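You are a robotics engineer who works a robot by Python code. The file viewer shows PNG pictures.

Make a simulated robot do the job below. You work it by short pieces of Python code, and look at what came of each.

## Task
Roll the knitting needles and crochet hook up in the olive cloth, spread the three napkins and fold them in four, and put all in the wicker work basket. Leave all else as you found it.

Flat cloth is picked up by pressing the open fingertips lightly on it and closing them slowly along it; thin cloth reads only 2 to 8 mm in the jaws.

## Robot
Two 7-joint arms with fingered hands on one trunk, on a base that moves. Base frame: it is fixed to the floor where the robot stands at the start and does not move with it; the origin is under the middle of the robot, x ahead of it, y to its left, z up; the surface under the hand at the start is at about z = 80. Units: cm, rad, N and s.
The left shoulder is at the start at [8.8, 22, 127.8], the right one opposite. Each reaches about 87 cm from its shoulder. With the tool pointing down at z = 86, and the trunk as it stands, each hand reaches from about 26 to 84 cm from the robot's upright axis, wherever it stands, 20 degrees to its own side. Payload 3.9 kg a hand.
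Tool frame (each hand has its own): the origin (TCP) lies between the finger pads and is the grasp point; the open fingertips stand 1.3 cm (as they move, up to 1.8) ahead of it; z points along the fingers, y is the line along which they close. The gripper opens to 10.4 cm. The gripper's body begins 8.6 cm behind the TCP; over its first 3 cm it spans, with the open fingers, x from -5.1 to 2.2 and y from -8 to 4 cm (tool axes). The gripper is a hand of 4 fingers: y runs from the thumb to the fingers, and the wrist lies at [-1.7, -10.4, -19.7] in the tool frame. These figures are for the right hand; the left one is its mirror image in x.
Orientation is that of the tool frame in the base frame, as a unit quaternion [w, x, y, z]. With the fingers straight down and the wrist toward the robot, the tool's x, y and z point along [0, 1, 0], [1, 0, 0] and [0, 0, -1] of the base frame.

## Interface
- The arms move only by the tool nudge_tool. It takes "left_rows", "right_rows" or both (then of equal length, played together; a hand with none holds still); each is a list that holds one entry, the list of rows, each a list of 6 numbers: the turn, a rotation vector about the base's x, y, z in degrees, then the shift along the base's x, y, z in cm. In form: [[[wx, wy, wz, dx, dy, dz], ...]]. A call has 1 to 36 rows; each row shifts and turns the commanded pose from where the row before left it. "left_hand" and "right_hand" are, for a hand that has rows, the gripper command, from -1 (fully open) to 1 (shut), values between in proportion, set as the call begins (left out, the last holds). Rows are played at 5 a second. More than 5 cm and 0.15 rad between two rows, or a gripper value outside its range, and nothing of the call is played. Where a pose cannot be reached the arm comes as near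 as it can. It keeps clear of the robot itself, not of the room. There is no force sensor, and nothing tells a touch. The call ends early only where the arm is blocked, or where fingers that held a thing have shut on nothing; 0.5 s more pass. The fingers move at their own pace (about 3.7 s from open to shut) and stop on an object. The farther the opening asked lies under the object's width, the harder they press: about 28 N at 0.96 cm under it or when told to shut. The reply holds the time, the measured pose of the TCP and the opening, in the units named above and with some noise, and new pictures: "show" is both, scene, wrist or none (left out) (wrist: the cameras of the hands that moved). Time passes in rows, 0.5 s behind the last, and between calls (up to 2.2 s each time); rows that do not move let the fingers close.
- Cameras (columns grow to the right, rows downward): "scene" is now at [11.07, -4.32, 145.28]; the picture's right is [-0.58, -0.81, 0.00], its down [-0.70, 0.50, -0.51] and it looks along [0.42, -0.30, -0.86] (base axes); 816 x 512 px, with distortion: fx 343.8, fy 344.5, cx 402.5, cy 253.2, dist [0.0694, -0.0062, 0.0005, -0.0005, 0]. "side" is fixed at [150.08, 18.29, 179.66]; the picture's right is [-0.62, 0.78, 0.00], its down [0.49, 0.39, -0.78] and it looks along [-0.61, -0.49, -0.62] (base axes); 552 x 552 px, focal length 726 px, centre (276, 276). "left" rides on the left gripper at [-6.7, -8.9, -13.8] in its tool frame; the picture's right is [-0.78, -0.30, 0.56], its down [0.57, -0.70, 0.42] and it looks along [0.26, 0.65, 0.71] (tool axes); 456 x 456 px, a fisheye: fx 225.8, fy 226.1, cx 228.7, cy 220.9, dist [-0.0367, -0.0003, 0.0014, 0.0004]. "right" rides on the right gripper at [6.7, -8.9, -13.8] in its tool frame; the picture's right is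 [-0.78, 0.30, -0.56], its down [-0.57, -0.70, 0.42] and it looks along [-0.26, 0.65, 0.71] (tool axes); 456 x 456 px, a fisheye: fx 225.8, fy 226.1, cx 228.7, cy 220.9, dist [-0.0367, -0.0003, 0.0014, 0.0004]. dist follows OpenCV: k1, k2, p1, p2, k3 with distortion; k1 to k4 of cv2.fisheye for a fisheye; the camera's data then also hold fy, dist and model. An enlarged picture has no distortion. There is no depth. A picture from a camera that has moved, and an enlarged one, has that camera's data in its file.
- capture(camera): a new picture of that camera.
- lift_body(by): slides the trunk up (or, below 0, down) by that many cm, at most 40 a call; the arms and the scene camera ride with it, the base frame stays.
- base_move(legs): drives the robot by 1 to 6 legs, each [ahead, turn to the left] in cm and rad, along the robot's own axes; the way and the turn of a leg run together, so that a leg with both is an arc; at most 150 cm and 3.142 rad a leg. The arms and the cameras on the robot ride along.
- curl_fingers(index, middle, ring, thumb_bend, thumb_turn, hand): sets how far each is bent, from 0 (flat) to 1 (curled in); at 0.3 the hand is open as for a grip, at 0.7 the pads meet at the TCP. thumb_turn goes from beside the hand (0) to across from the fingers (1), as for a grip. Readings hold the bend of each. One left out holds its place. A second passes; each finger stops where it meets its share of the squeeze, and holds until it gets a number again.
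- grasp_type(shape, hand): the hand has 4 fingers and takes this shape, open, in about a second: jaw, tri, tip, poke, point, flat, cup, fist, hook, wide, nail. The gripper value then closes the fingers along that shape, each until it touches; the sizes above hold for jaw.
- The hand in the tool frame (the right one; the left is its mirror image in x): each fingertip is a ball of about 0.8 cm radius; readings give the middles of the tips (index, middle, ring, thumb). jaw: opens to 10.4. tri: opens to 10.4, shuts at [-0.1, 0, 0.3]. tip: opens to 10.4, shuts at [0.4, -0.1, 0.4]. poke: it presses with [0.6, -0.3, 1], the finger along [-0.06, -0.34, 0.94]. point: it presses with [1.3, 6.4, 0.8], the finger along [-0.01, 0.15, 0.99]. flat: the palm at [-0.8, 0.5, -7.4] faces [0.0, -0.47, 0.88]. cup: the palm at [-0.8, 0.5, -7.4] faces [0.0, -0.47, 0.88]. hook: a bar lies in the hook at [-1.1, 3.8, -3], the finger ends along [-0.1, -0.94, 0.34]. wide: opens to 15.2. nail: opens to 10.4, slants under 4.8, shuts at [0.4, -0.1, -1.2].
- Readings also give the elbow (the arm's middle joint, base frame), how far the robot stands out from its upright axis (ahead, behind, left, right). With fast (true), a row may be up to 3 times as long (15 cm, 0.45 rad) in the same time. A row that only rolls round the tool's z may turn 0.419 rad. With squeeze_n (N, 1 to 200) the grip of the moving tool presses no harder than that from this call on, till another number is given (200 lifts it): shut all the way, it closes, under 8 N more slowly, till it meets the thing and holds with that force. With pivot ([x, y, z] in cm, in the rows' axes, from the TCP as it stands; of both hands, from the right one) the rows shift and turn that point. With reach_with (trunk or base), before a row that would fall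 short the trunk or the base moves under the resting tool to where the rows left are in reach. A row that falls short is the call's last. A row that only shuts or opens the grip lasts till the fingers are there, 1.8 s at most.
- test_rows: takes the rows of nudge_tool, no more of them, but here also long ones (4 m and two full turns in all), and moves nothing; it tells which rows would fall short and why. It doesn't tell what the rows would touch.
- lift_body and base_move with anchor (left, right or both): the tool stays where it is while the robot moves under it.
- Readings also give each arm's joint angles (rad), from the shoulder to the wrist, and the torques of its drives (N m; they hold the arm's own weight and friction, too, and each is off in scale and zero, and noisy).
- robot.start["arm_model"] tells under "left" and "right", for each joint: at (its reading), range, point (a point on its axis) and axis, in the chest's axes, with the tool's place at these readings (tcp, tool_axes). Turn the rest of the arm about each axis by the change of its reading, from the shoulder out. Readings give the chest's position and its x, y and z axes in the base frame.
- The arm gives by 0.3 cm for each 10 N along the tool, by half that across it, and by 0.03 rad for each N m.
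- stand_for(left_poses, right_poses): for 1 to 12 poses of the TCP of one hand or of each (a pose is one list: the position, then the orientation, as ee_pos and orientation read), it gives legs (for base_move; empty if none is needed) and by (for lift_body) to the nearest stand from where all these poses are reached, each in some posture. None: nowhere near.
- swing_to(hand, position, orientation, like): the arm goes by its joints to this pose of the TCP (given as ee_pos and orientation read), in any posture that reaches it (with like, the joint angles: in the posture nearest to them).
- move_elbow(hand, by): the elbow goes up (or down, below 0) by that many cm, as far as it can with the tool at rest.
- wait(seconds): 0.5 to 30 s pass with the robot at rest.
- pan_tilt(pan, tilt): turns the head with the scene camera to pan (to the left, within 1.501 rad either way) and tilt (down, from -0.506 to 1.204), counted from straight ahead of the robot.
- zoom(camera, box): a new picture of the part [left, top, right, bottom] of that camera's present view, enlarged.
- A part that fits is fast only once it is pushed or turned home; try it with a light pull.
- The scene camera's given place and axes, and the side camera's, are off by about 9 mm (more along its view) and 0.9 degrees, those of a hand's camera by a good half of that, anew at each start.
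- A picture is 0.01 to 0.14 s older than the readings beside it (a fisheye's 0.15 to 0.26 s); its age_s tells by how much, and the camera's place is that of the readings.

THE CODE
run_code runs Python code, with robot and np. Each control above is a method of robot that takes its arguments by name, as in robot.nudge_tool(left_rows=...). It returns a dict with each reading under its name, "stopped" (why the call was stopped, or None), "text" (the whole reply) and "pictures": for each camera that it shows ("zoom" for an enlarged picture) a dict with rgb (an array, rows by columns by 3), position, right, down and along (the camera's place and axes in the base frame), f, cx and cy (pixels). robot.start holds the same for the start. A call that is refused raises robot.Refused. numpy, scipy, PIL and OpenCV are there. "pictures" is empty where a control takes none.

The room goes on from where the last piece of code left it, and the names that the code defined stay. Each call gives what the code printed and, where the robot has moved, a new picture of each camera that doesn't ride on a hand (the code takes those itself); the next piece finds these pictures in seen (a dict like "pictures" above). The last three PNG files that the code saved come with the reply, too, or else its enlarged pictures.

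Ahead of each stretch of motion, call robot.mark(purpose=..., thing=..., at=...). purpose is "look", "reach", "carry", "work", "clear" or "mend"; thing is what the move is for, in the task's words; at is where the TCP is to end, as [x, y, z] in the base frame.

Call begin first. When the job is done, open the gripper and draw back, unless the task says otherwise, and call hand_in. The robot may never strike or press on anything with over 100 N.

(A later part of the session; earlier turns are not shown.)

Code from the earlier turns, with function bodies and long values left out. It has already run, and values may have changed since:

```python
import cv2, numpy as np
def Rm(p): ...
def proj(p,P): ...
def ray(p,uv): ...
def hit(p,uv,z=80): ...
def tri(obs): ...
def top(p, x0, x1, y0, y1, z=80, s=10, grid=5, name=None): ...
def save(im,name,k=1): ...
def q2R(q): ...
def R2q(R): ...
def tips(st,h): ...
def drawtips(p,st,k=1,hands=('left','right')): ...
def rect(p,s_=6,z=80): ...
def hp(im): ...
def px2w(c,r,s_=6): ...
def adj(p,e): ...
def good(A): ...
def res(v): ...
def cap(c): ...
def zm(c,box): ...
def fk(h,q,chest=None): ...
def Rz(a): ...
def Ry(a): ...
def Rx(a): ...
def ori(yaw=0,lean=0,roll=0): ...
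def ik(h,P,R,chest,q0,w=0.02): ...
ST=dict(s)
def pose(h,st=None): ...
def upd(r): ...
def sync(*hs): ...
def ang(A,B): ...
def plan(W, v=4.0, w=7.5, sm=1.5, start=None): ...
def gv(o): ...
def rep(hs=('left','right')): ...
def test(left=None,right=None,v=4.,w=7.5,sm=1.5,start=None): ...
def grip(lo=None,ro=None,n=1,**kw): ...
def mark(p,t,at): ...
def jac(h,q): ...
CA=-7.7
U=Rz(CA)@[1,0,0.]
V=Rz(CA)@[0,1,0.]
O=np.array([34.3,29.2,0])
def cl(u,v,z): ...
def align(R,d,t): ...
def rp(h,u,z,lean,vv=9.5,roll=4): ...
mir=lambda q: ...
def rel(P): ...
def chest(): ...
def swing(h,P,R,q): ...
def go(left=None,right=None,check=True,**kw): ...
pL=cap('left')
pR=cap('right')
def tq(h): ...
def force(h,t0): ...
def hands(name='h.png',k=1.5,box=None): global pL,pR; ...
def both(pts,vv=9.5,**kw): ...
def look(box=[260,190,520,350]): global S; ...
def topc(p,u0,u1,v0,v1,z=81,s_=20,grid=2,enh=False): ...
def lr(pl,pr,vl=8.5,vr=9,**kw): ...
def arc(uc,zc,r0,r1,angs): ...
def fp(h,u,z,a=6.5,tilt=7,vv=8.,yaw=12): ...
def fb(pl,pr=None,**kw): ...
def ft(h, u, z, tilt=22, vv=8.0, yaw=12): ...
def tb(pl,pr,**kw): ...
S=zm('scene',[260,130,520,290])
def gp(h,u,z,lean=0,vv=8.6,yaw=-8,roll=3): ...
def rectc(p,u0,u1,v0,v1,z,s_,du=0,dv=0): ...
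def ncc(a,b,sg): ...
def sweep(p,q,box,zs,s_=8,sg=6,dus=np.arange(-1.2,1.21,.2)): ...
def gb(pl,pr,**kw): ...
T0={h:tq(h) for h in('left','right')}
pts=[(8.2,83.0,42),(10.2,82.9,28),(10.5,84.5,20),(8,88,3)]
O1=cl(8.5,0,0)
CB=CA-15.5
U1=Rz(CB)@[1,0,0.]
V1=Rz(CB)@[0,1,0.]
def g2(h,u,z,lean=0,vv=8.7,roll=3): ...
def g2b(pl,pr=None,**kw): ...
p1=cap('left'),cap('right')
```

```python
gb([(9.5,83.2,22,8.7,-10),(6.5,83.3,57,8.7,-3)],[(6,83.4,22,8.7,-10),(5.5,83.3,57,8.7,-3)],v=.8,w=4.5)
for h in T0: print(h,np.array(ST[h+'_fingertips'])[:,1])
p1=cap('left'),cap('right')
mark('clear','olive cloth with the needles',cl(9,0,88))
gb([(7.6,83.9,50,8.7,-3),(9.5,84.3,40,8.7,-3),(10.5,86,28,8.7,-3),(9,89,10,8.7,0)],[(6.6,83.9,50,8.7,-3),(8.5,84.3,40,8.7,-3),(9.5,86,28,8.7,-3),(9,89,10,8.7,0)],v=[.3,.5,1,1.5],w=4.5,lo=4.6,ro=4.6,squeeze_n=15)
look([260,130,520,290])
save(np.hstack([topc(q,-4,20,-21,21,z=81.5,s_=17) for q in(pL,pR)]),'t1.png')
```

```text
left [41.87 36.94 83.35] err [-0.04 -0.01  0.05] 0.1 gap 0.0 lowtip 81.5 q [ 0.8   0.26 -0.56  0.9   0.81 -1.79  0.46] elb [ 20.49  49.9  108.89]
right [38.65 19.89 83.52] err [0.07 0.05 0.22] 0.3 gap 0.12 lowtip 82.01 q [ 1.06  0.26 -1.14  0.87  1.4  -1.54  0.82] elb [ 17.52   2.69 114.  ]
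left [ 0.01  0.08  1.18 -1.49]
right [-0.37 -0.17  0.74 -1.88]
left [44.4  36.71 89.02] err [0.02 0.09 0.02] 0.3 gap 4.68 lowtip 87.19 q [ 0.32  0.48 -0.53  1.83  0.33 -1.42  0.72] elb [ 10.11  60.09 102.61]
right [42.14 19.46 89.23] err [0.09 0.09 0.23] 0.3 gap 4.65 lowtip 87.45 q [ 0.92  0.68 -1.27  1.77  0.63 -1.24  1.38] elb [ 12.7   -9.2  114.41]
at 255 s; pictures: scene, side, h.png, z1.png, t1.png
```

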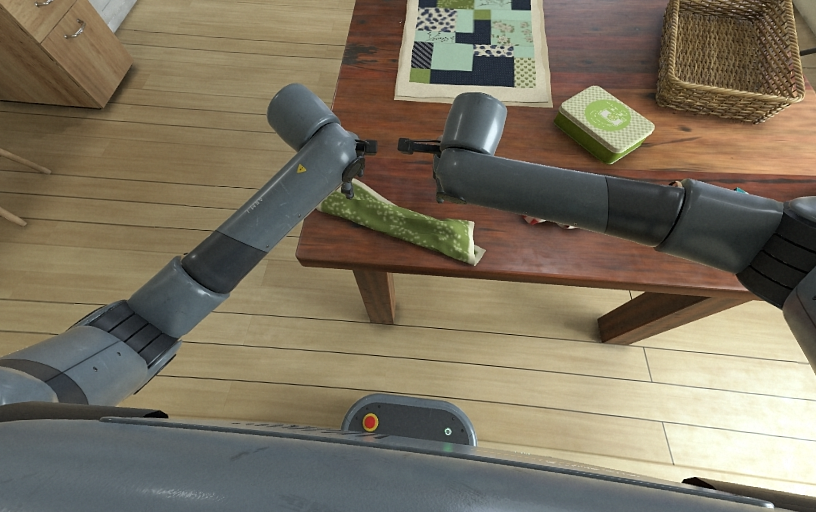

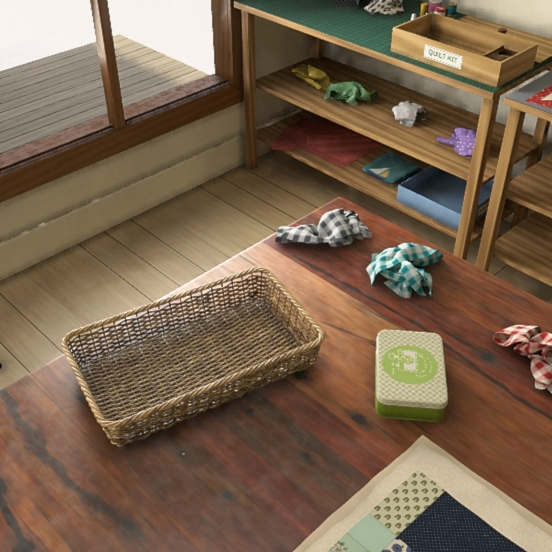

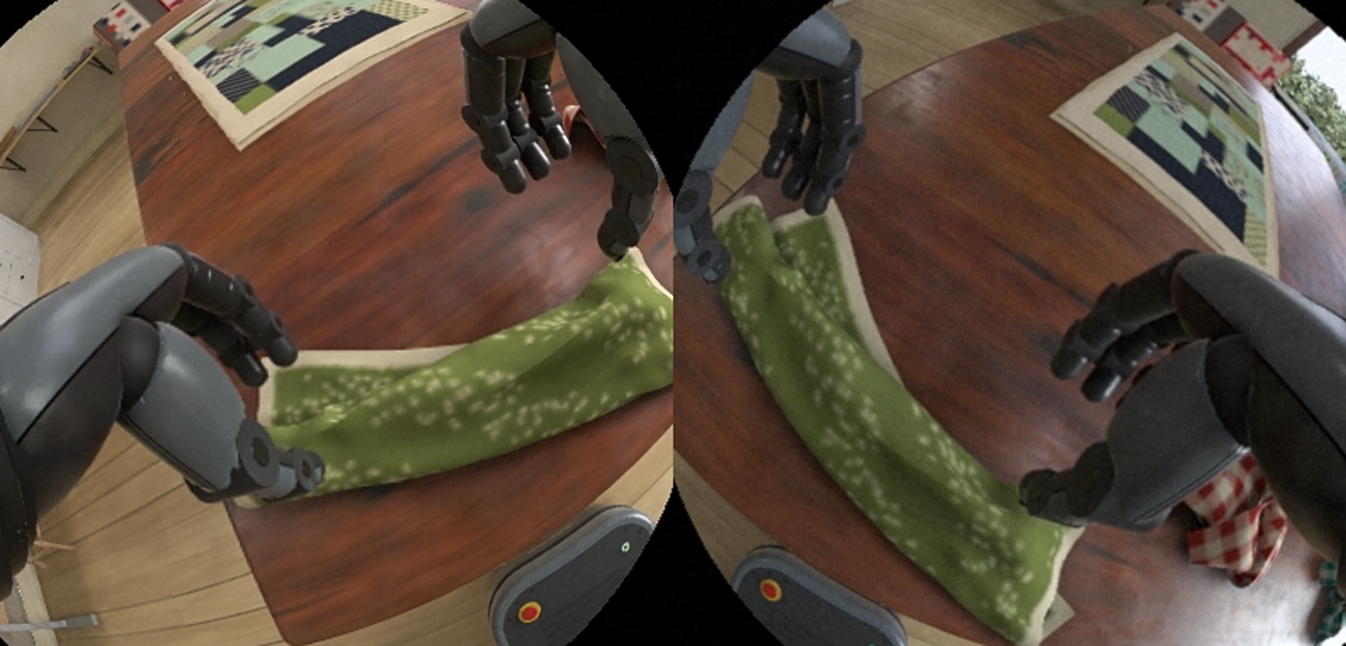

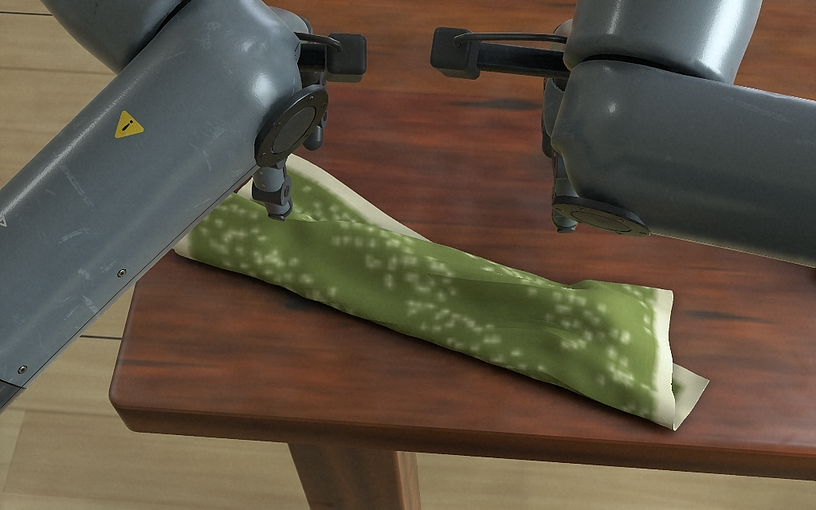

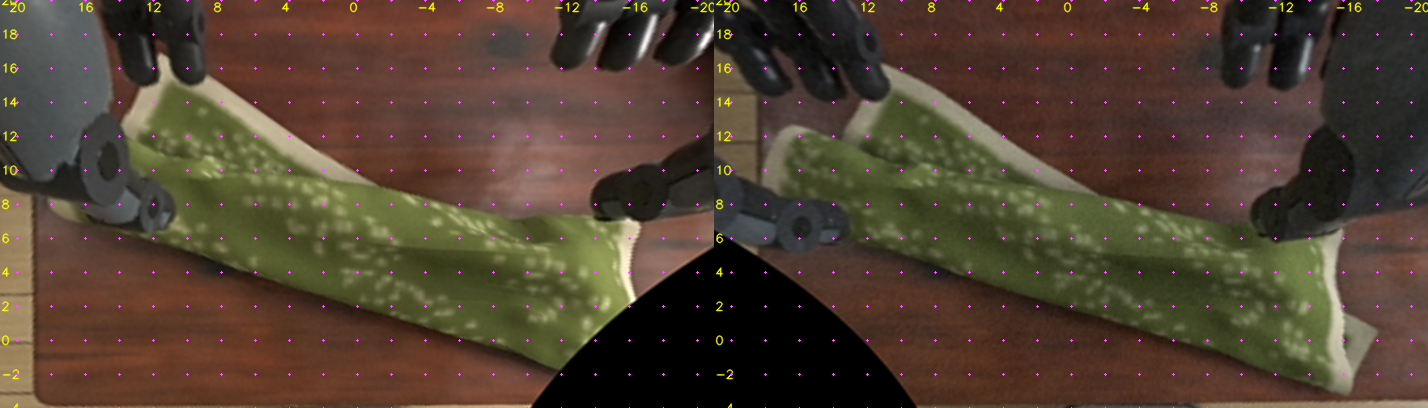

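```python
O1=cl(2.3,0,0);CB=CA-19.2;U1=Rz(CB)@[1,0,0.];V1=Rz(CB)@[0,1,0.]
mark('mend','olive cloth with the needles',O1+U1+[0,0,82.2])
g2b([(1.0,86,-16),(1.0,83.3,-18)],lo=3.2,ro=3.2,v=[2,1],quiet=True)
T0={h:tq(h) for h in('left','right')}
g2b([(1.0,82.15,-18)],[(1.0,82.05,-18)],v=.4)
for h in T0: print(h,force(h,T0[h]),tips(ST,h)[:,2]-.8)
look([260,130,520,290])
```

```text
left [41.35 36.26 82.3 ] err [-0.06  0.06  0.15] 0.1 gap 3.21 lowtip 80.4 q [-0.06  0.55 -0.58  1.85  0.06 -0.57  0.51] elb [ -1.11  64.12 101.09]
right [33.6  20.79 82.23] err [0.07 0.11 0.18] 0.2 gap 3.18 lowtip 80.38 q [ 0.69  0.53 -1.61  1.77 -0.22 -1.59  2.08] elb [  8.2   -6.3  106.99]
left [4.21 0.   0.94] [81.93 81.79 82.12 80.4 ]
right [0.69 0.26 0.16] [81.74 81.72 82.06 80.38]
at 258 s; pictures: scene, side, h.png, z1.png
```

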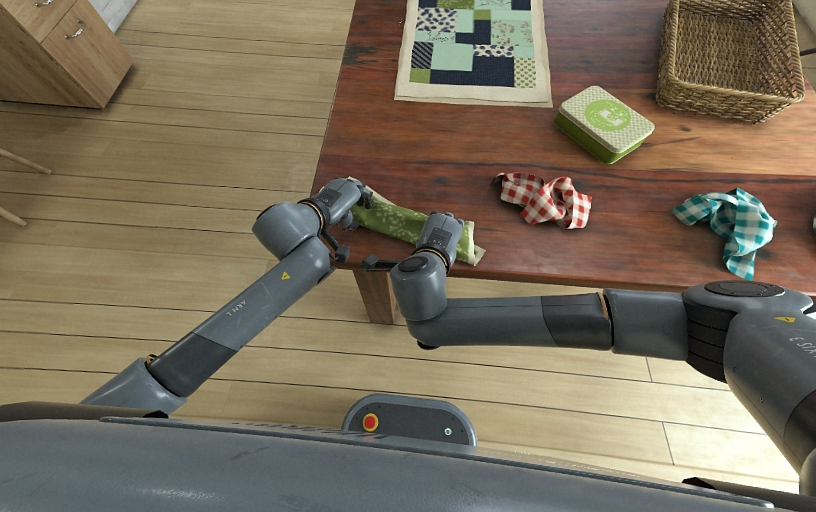

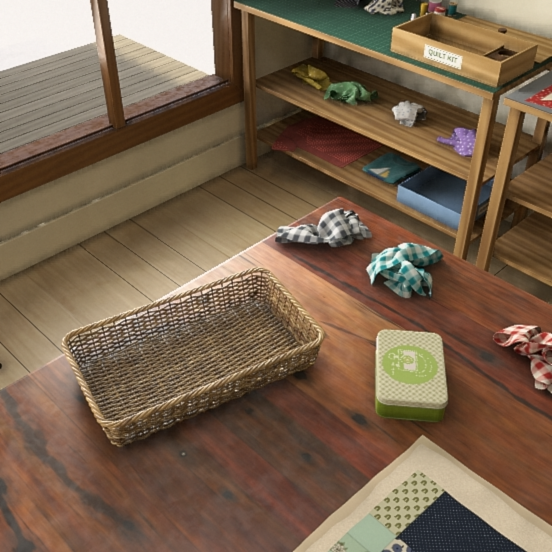

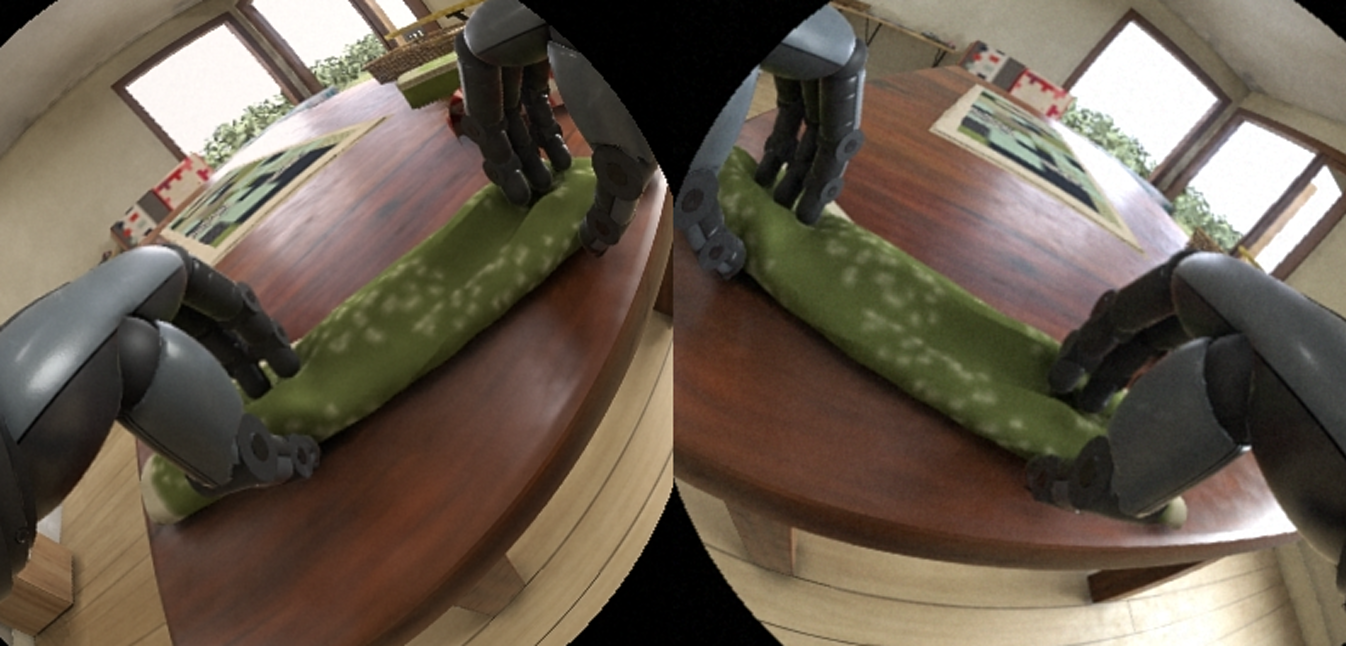

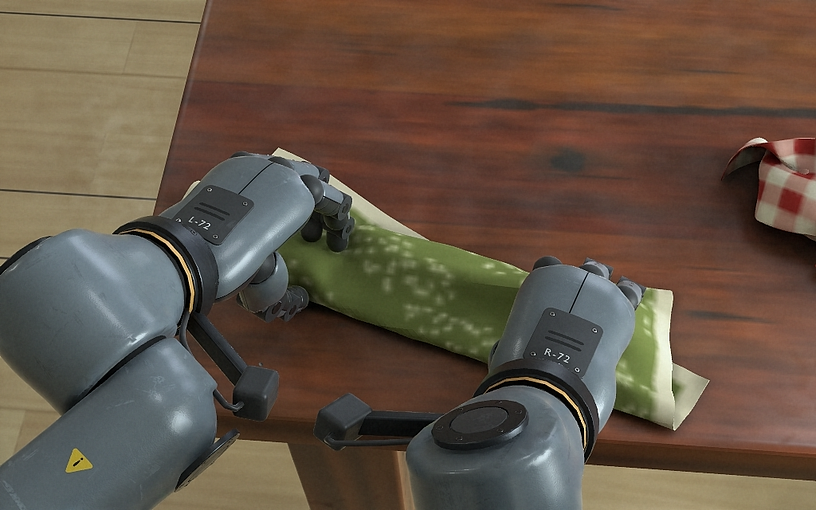

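```python
mark('work','olive cloth with the needles',O1+11*U1+[0,0,83])
g2b([(1.3,82.1,-14)],[(1.3,82.0,-14)],v=.1,w=1,lo=0,ro=0,squeeze_n=7,post=5)
for h in T0: print(h,np.array(ST[h+'_fingertips'])[:,1])
g2b([(2.5,83.8,-3),(5,84.8,12),(7.5,84.7,24)],v=.8,w=4.5)
for h in T0: print(h,np.array(ST[h+'_fingertips'])[:,1])
look([260,130,520,290])
```

```text
left [41.66 36.14 82.47] err [-0.01  0.08  0.37] 0.4 gap 0.48 lowtip 81.2 q [-0.01  0.57 -0.59  1.86  0.12 -0.66  0.5 ] elb [  0.59  64.4  101.49]
right [33.89 20.66 82.58] err [0.09 0.11 0.58] 0.4 gap 0.0 lowtip 81.21 q [ 0.69  0.55 -1.57  1.8  -0.15 -1.56  2.04] elb [  8.32  -6.79 107.31]
left [ 0.84  0.63  0.19 -1.24]
right [ 0.54  0.53  0.05 -0.73]
left [47.16 33.29 84.76] err [-0.04  0.03  0.06] 0.2 gap 0.03 lowtip 83.34 q [ 0.65  0.45 -0.69  1.39  0.7  -1.39  0.39] elb [ 17.9  56.2 107. ]
right [39.38 17.84 85.01] err [0.05 0.1  0.31] 0.4 gap 0.0 lowtip 83.56 q [ 0.81  0.61 -1.17  1.66  0.76 -1.39  1.54] elb [ 11.4   -8.01 111.39]
left [ 0.69  0.39 -0.02 -0.89]
right [ 0.54  0.44 -0.06 -0.73]
at 264 s; pictures: scene, side, h.png, z1.png
```

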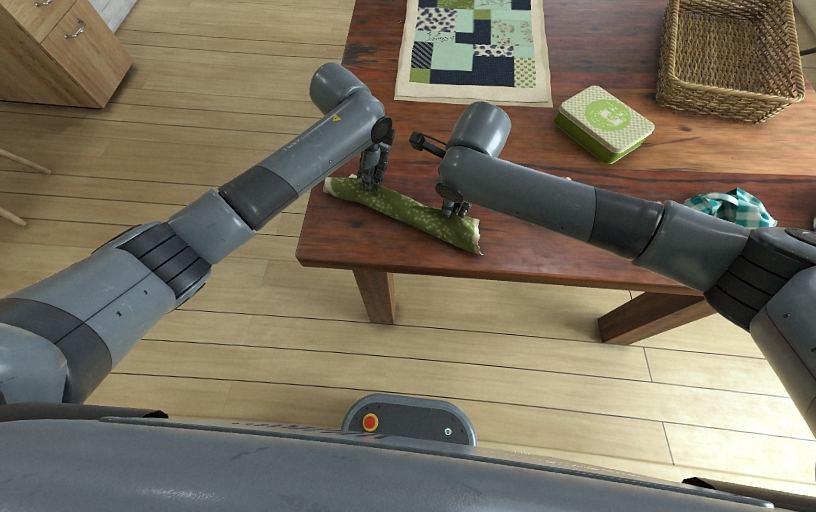

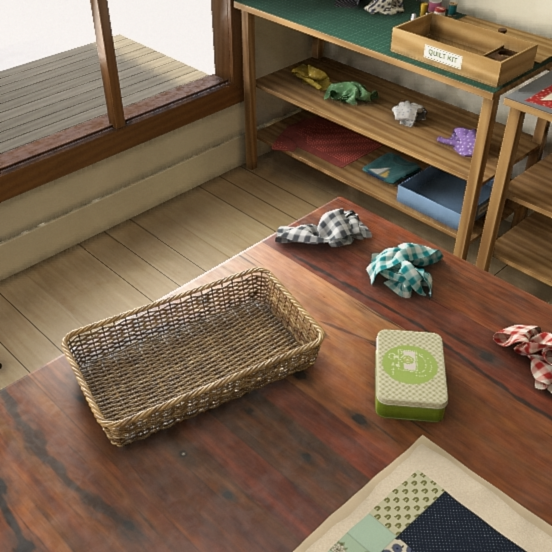

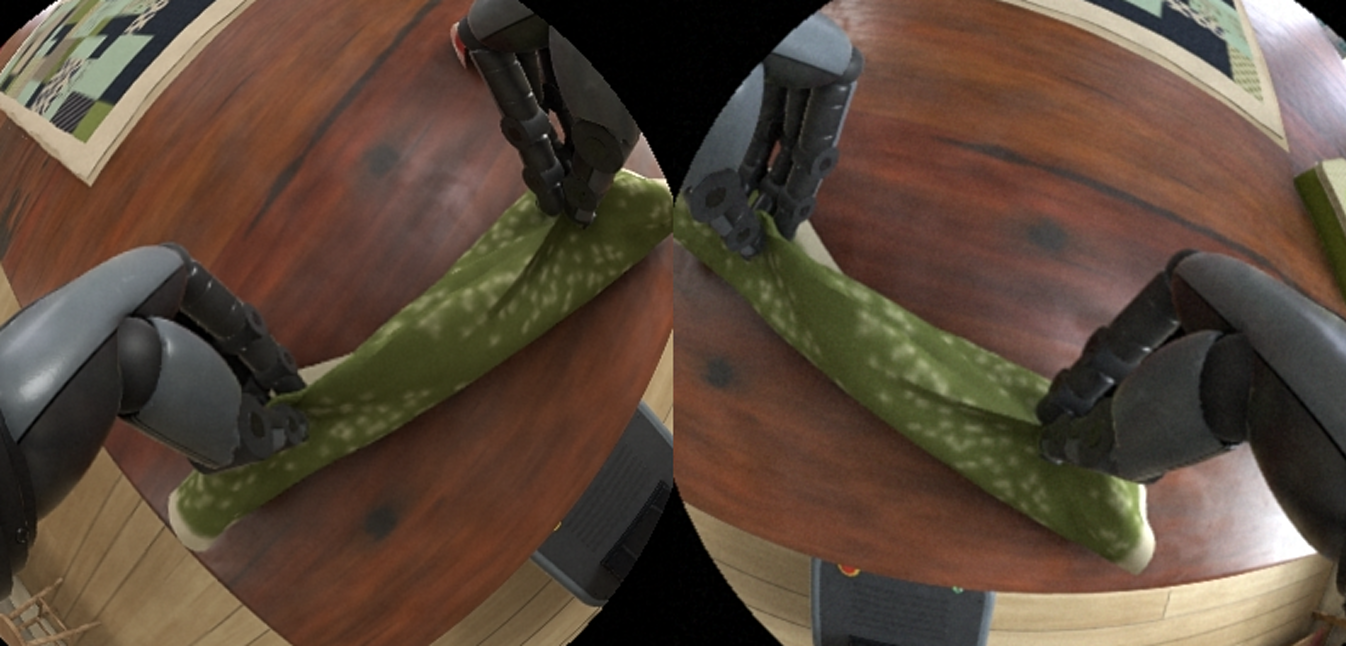

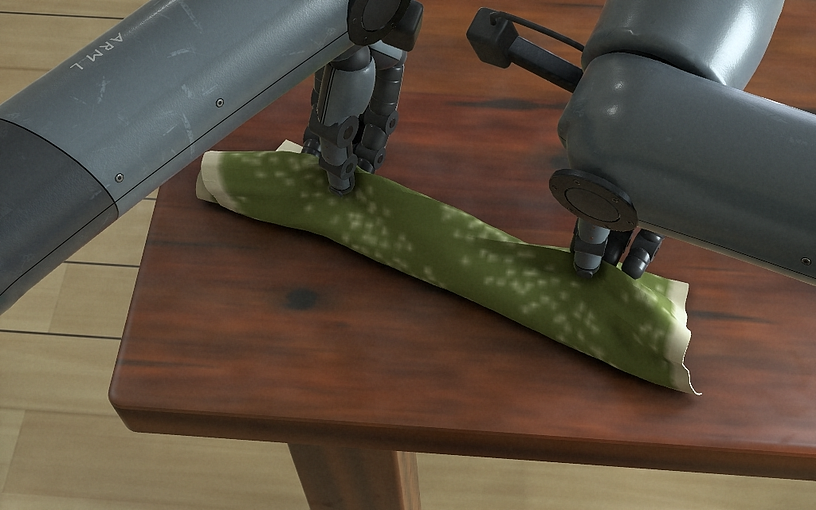

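```python
g2b([(10,83.9,30),(11.6,82.6,28)],[(10.8,84,30),(13,82.6,28)],v=.8,w=4.5)
p1=cap('left'),cap('right')
mark('clear','olive cloth with the needles',O1+12*U1+[0,0,89])
g2b([(12.8,83.2,24),(13.3,85,18),(11.5,89,5)],[(14.2,83.2,24),(14.7,85,18),(13,89,5)],v=[.25,.7,1.5],lo=3,ro=3,squeeze_n=15)
look([260,110,520,270])
save(np.hstack([topc(q,-2,24,-21,21,z=81.5,s_=17) for q in(pL,pR)]),'t1.png')
```

```text
left [50.8  31.4  82.63] err [-0.06 -0.    0.03] 0.1 gap 0.0 lowtip 81.18 q [ 0.84  0.3  -0.74  0.97  0.78 -1.32  0.29] elb [ 21.31  50.19 109.91]
right [44.26 15.36 82.78] err [0.02 0.11 0.18] 0.1 gap 0.0 lowtip 81.3 q [ 0.9   0.52 -1.16  1.34  0.91 -1.29  1.34] elb [ 13.81  -5.21 112.3 ]
left [50.75 31.51 89.06] err [-0.02  0.06  0.06] 0.2 gap 2.94 lowtip 87.65 q [ 0.56  0.52 -0.67  1.57  0.56 -1.16  0.46] elb [ 16.22  58.8  106.41]
right [44.34 15.34 89.22] err [0.1  0.09 0.22] 0.2 gap 2.94 lowtip 87.75 q [ 0.87  0.67 -1.24  1.72  0.47 -1.37  1.66] elb [ 12.01  -8.99 113.1 ]
at 270 s; pictures: scene, side, h.png, z1.png, t1.png
```

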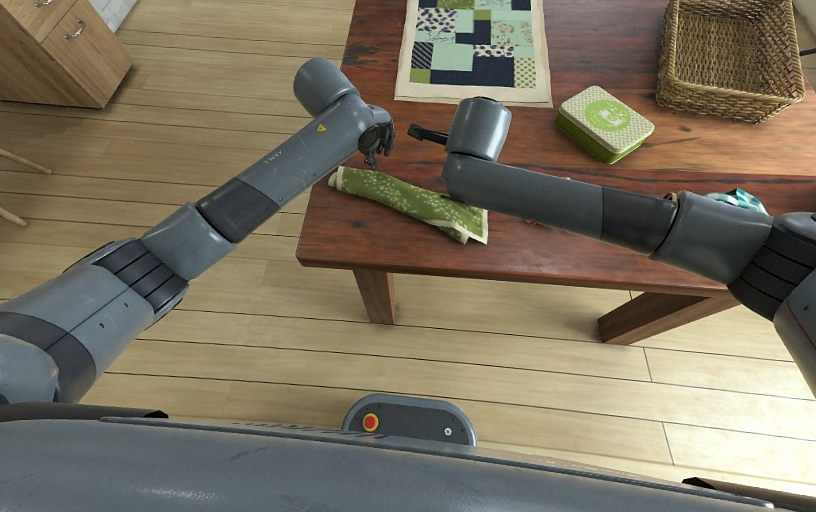

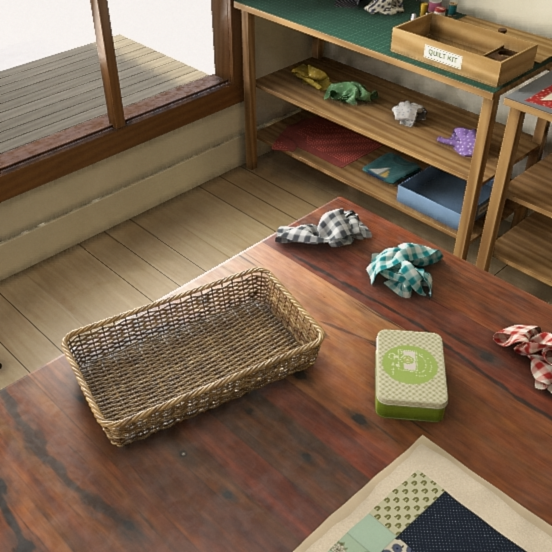

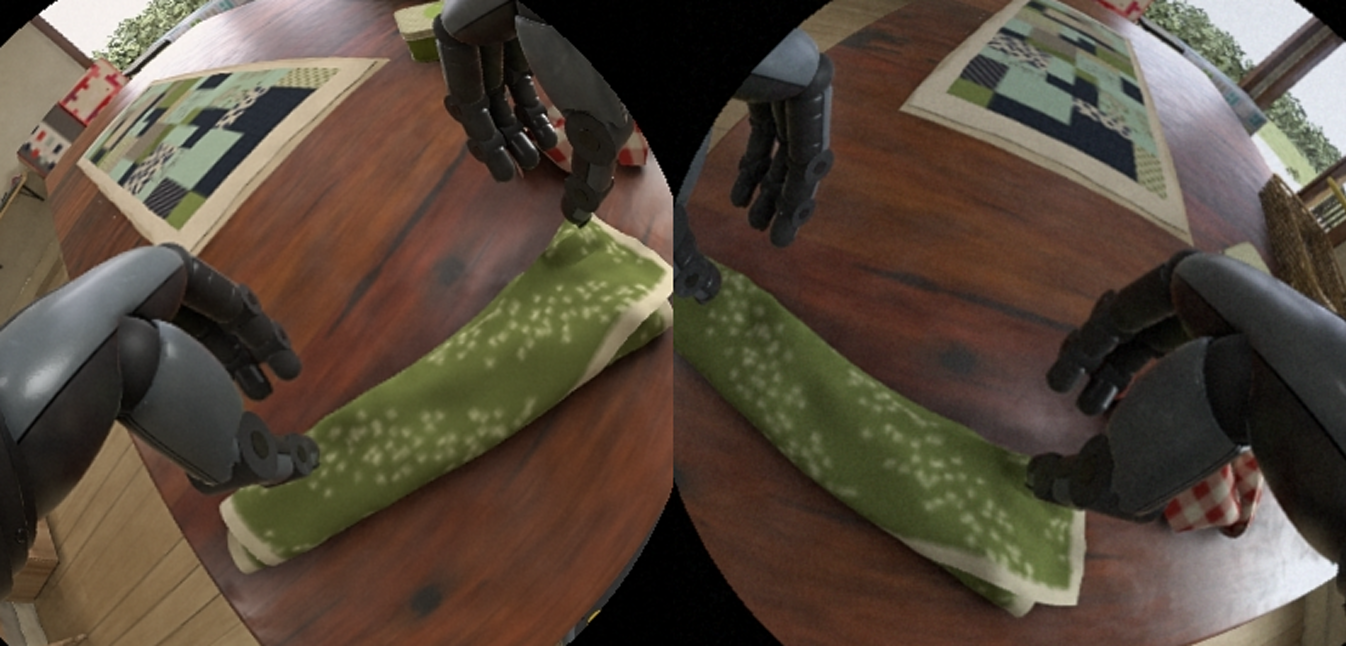

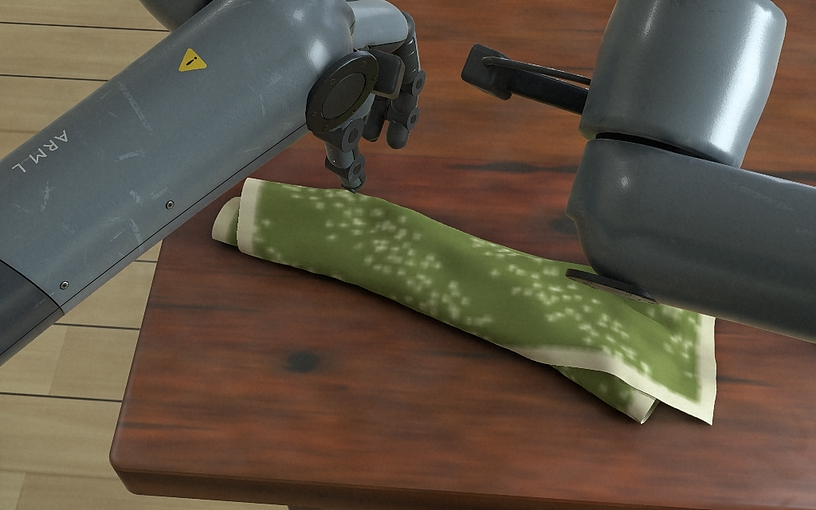

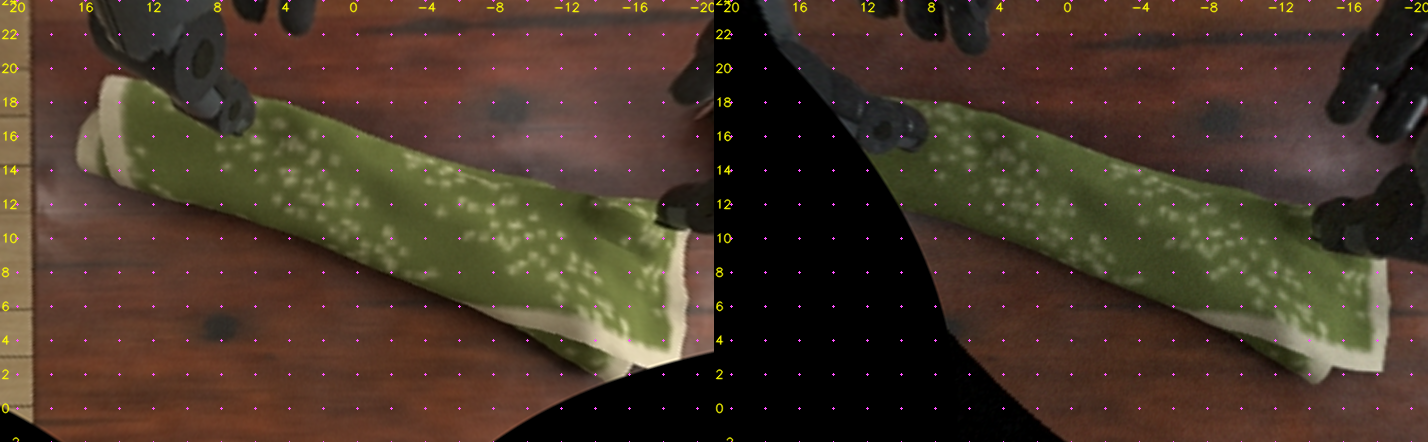

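```python
def uv_(X): X=np.array(X);return np.array([(X-O)@U,(X-O)@V,X[2]])
for a,b in [((712,424),(1077,604)),((645,423),(1020,616)),((535,355),(935,556))]:
    X,e=tri([(S,a),(pR,((b[0]-673)/1.7,b[1]/1.7+20))]);print(uv_(X),e)
def zfish(c,X,half=45):
    p=cap(c);u=proj(p,X);return zm(c,[max(0,u[0]-half),max(0,u[1]-half),min(456,u[0]+half),min(456,u[1]+half)])
a=zfish('right',cl(6,-15,81.5),60);b=zfish('left',cl(16,14,81.5),50)
save(np.hstack([a['rgb'],b['rgb']]),'z1.png',1.5)
```

```text
[  1.87 -19.08  80.37] [0.06, 0.06]
[  1.26 -14.64  80.93] [0.1, 0.1]
[ 4.83 -7.88 83.01] [0.91, 0.91]
at 270 s; pictures: z1.png
```

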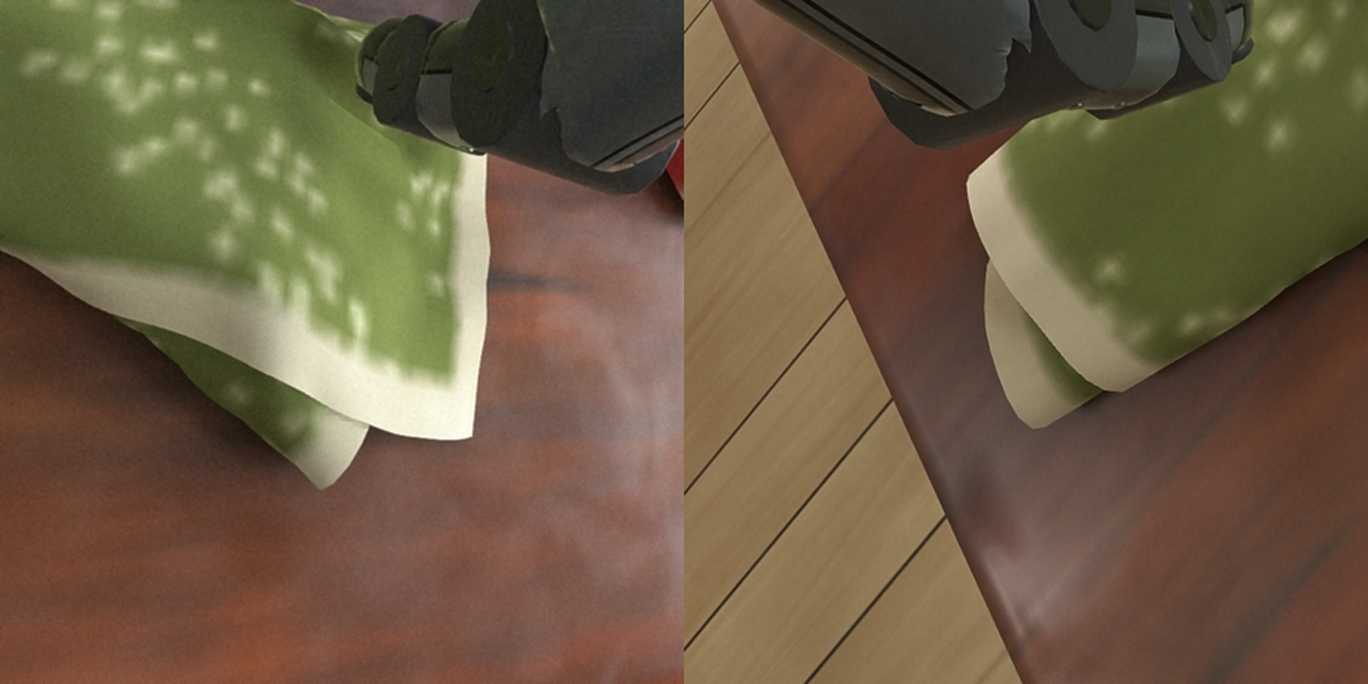

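```python
Sf=cap('scene');print([hit(Sf,u,0) for u in [(603,345),(628,344),(599,322),(371,323),(395,323)]])
def rob(a,l,z):
    c,Rc_=chest();P=c+Rc_@[a,l,0];P[2]=z;return P
def hd(): Rc_=chest()[1];return np.degrees(np.arctan2(Rc_[1,0],Rc_[0,0]))
mark('reach','red napkin',[44,-3,97])
go(left=[(rob(58,18,94),ori(hd()-12,0,-3)),(rob(48,27,97),ori(hd(),0,-3))],right=[(rob(56,-14,94),ori(hd()-8,0,3)),(rob(48,-27,97),ori(hd(),0,3))],v=3.5,sm=2)
```

```text
[array([ 27.99, -52.09,   0.  ]), array([ 28.14, -61.84,   0.  ]), array([ 37.28, -53.44,   0.  ]), array([40.51, 41.52,  0.  ]), array([40.04, 31.34,  0.  ])]
left [37.69 49.61 97.02] err [-0.04  0.05  0.02] 0.2 gap 2.94 lowtip 95.79 q [-0.12  0.86 -0.2   2.34  0.48 -1.3   0.68] elb [ -0.7   71.89 107.2 ]
right [30.28 -3.84 97.27] err [0.03 0.08 0.27] 0.2 gap 2.94 lowtip 95.98 q [ 0.49  1.7  -1.02  2.4   0.53 -0.78  1.41] elb [ -7.89 -22.61 129.73]
at 272 s; pictures: scene, side
```

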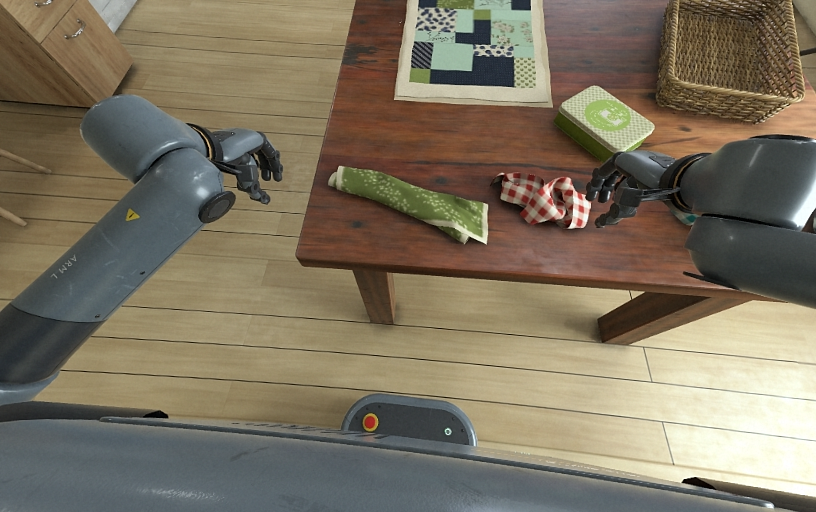

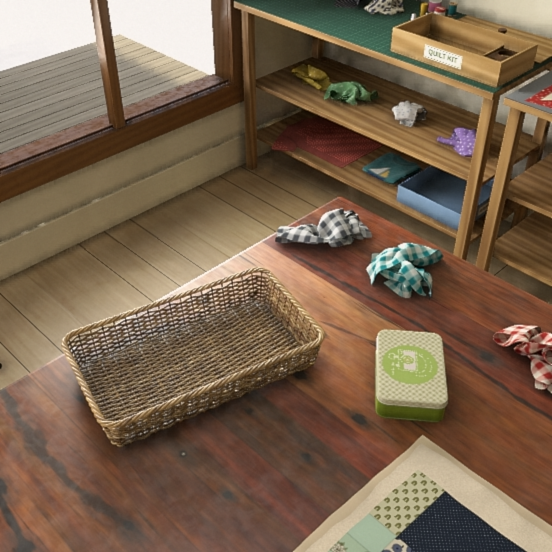

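```python
def zat(c,X,r):
    p=cap(c);u=proj(p,np.array(X,float));hh=r*p['f']/np.linalg.norm(np.array(X)-p['position'])
    H_,W_=p['rgb'].shape[:2]
    if c=='scene': hh*=1/max(.4,(ray(p,u)@p['along']))**1.3
    w_=hh*W_/H_
    cx=np.clip(u[0],w_,W_-w_);cy=np.clip(u[1],hh,H_-hh)
    return zm(c,[cx-w_,cy-hh,cx+w_,cy+hh])
RED=[44,-3,83]
VR=[zat('scene',RED,12),zat('right',RED,13)]
x,y,h0=ST['robot x, y, heading'];tx,ty,th=-7,-25,-.09
a0=np.arctan2(ty-y,tx-x)
r=upd(robot.base_move(legs=[[0,float(a0-h0)],[float(np.hypot(tx-x,ty-y)),0],[0,float(th-a0)]]));sync()
print(r['stopped'],ST['robot x, y, heading'],ST['stands out']);rep()
VR+=[zat('scene',RED,12),zat('left',RED,13),zat('side',RED,13)]
def tile(ps,name,h=500,cols=3):
    ims=[cv2.resize(p['rgb'] if isinstance(p,dict) else p,None,fx=h/(p['rgb'] if isinstance(p,dict) else p).shape[0],fy=h/(p['rgb'] if isinstance(p,dict) else p).shape[0],interpolation=cv2.INTER_AREA) for p in ps]
    global TILE;TILE=[];rows=[ims[i:i+cols] for i in range(0,len(ims),cols)];W_=max(sum(i.shape[1] for i in r) for r in rows)
    out=np.zeros((h*len(rows),W_,3),np.uint8);n=0
    for j,r in enumerate(rows):
        x=0
        for i in r:
            out[j*h:j*h+i.shape[0],x:x+i.shape[1]]=i[:h];p=ps[n];TILE.append((x,j*h,i.shape[1],h,p,h/(p['rgb'] if isinstance(p,dict) else p).shape[0]));x+=i.shape[1];n+=1
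    save(out,name)
def tob(x,y):
    for x0,y0,w_,h,p,k in TILE:
        if x0<=x<x0+w_ and y0<=y<y0+h: return p,((x-x0+.5)/k-.5,(y-y0+.5)/k-.5)
def T3(*pts): return tri([tob(*a) for a in pts])
def H3(pt,z=80.3): return hit(*tob(*pt),z)
tile([VR[0],VR[1],VR[2],VR[3],VR[4]],'z1.png',h=460,cols=2)
```

```text
None [-7.42, -24.37, -0.105] [54.0, 24.0, 52.0, 58.0]
left [43.33 -2.36 97.15] err [0. 0. 0.] 0.0 gap 2.94 lowtip 95.92 q [-0.11  0.86 -0.2   2.34  0.49 -1.31  0.68] elb [  4.21  18.61 107.2 ]
right [ 37.93 -56.02  97.2 ] err [0. 0. 0.] 0.0 gap 2.94 lowtip 95.91 q [ 0.48  1.7  -1.02  2.39  0.53 -0.77  1.4 ] elb [  0.39 -76.1  129.69]
at 282 s; pictures: scene, side, z1.png
```

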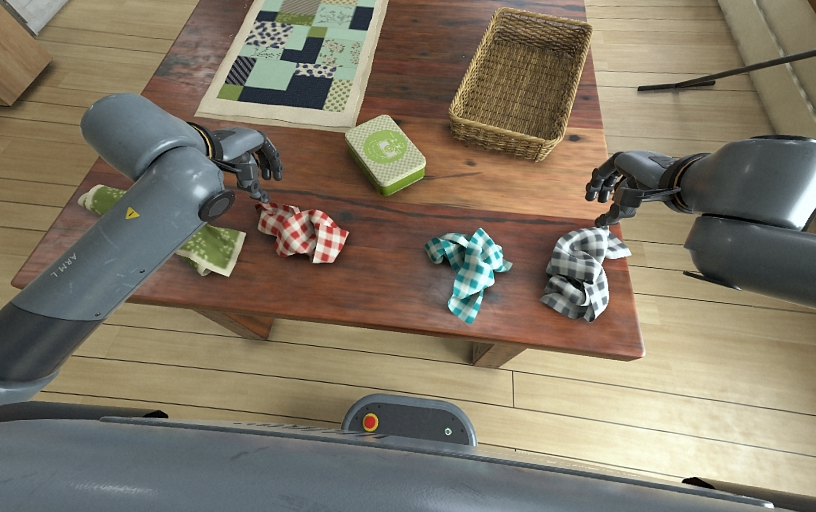

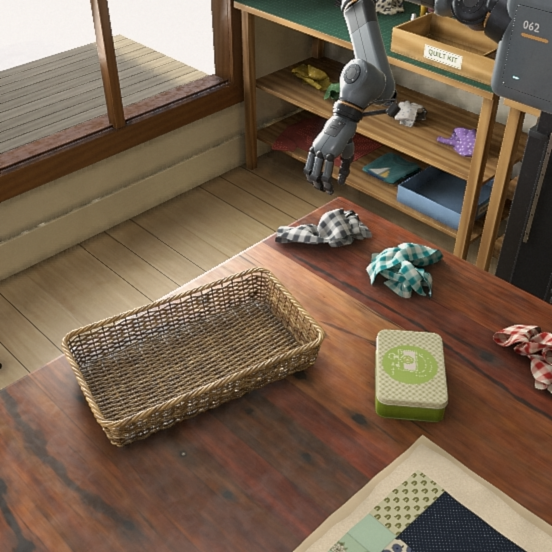

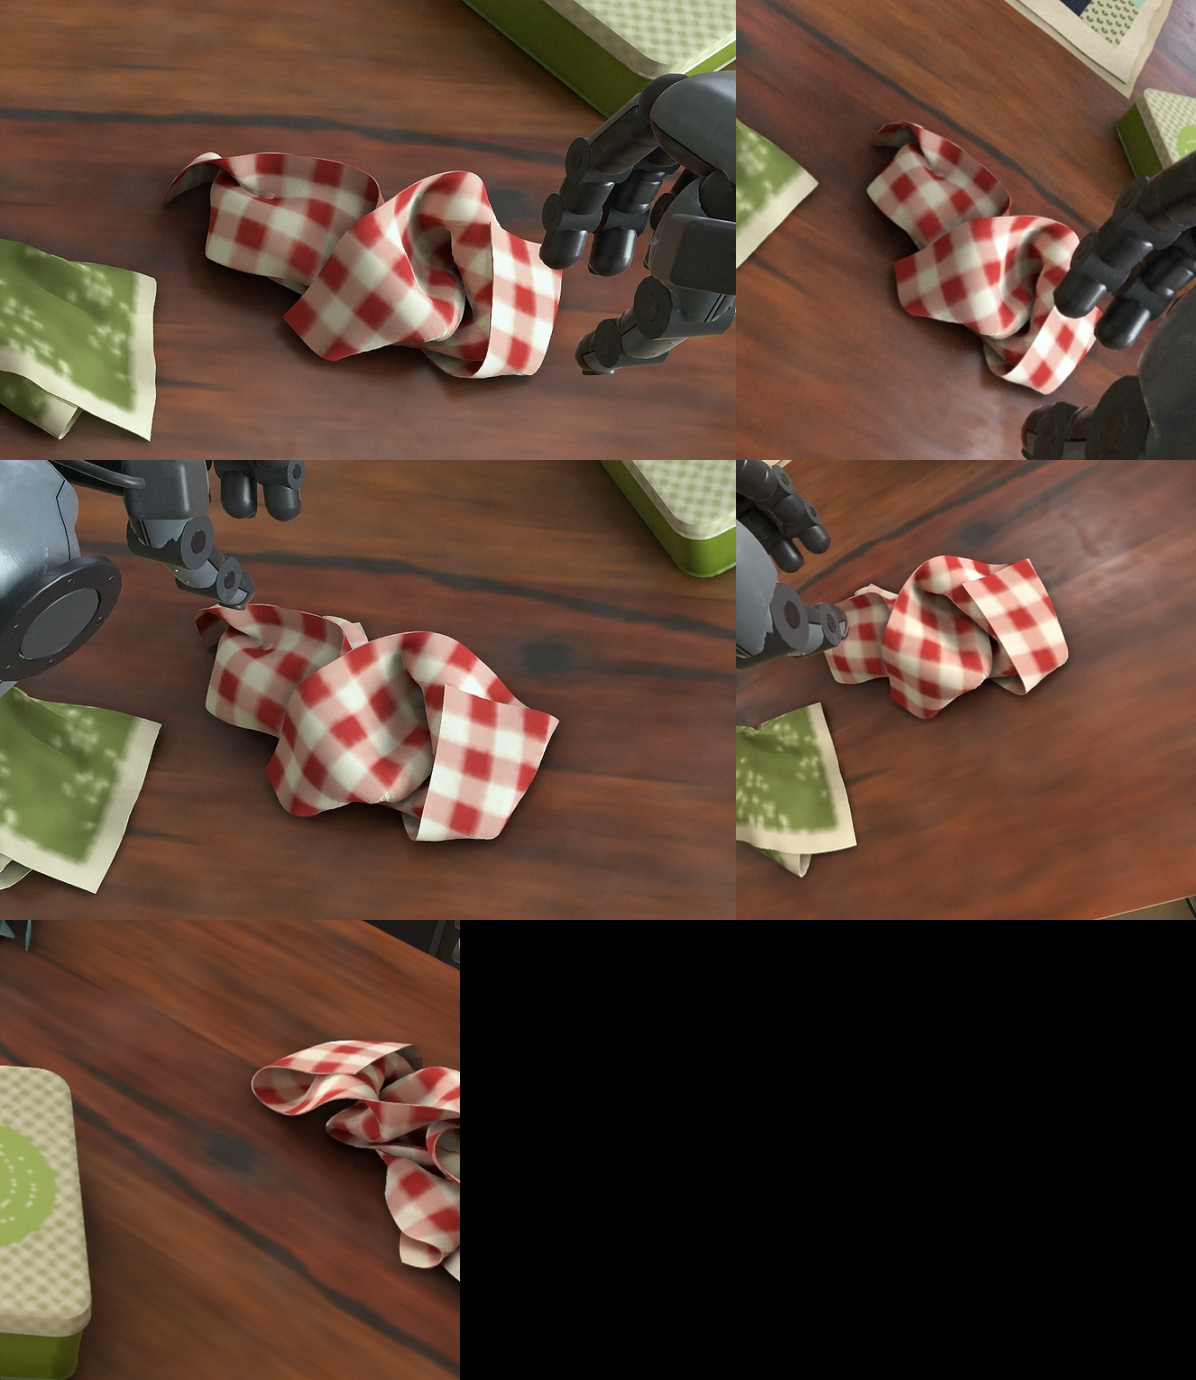

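```python
print('A',T3((445,684),(963,584),(493,221),(376,1079)),T3((445,684),(963,584),(376,1079)))
print('loop R',T3((558,720),(1031,559)))
print('near edge',T3((417,838),(1026,693)))
print('B',T3((163,208),(874,146)),H3((163,208)))
print('C',T3((360,623),(872,583),(412,1262)))
print('dome',T3((357,735),(921,638),(375,270)))
```

```text
A (array([43.06, -7.84, 85.19]), [0.11, 0.62, 0.22, 0.85]) (array([43.14, -7.77, 85.17]), [0.13, 0.67, 0.79])
loop R (array([ 42.56, -13.43,  82.81]), [0.18, 0.18])
near edge (array([35.92, -6.84, 82.51]), [0.23, 0.23])
B (array([49.73,  6.51, 78.49]), [0.06, 0.06]) [48.29  7.14 80.3 ]
C (array([50.02, -1.5 , 80.78]), [0.08, 0.51, 0.44])
dome (array([42.49, -2.91, 81.89]), [0.46, 0.46, 0.06])
at 282 s; pictures: none, as the robot has not moved
```

```python
Rg=ori(-84,-20);M=np.array([41.7,-8.55,83.5]);off=np.array([-.45,0,.4])
G=M-Rg@off
mark('reach','red napkin',G)
upd(robot.grasp_type(shape='tip',hand='left'))
go(left=[(G+[0,1.5,6],Rg)],lo=3.6,w=6)
print(ST['left_fingertips'])
a=zat('left',[42,-8,84],8);b=zat('side',[42,-8,85],8);c=zat('scene',[42,-8,85],8)
def dpt(p,pts,col=(0,255,255),r=.8):
    q=dict(p);im=p['rgb'].copy()
    for t in pts:
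        u=proj(p,t);rad=max(2,r*p['f']/np.linalg.norm(t-p['position']))
        if np.abs(u).max()<5000: cv2.circle(im,(int(u[0]),int(u[1])),int(rad),col,1,cv2.LINE_AA)
    q['rgb']=im;return q
tt=tips(ST,'left')[[0,3]]-[0,1.5,6]
tile([dpt(q,tt) for q in(a,b,c)],'z1.png',h=500)
```

```text
left [42.11 -6.82 89.81] err [-0.02  0.05 -0.07] 0.3 gap 3.69 lowtip 87.79 q [ 0.04  0.93 -0.18  1.86  1.81 -1.15 -1.19] elb [  8.42  19.41 109.02]
[[-0.9, 2.52, 0.35], [1.1, -0.36, -4.59], [3.07, -0.66, -5.43], [-0.04, -2.71, 0.32]]
at 287 s; pictures: scene, side, z1.png
```

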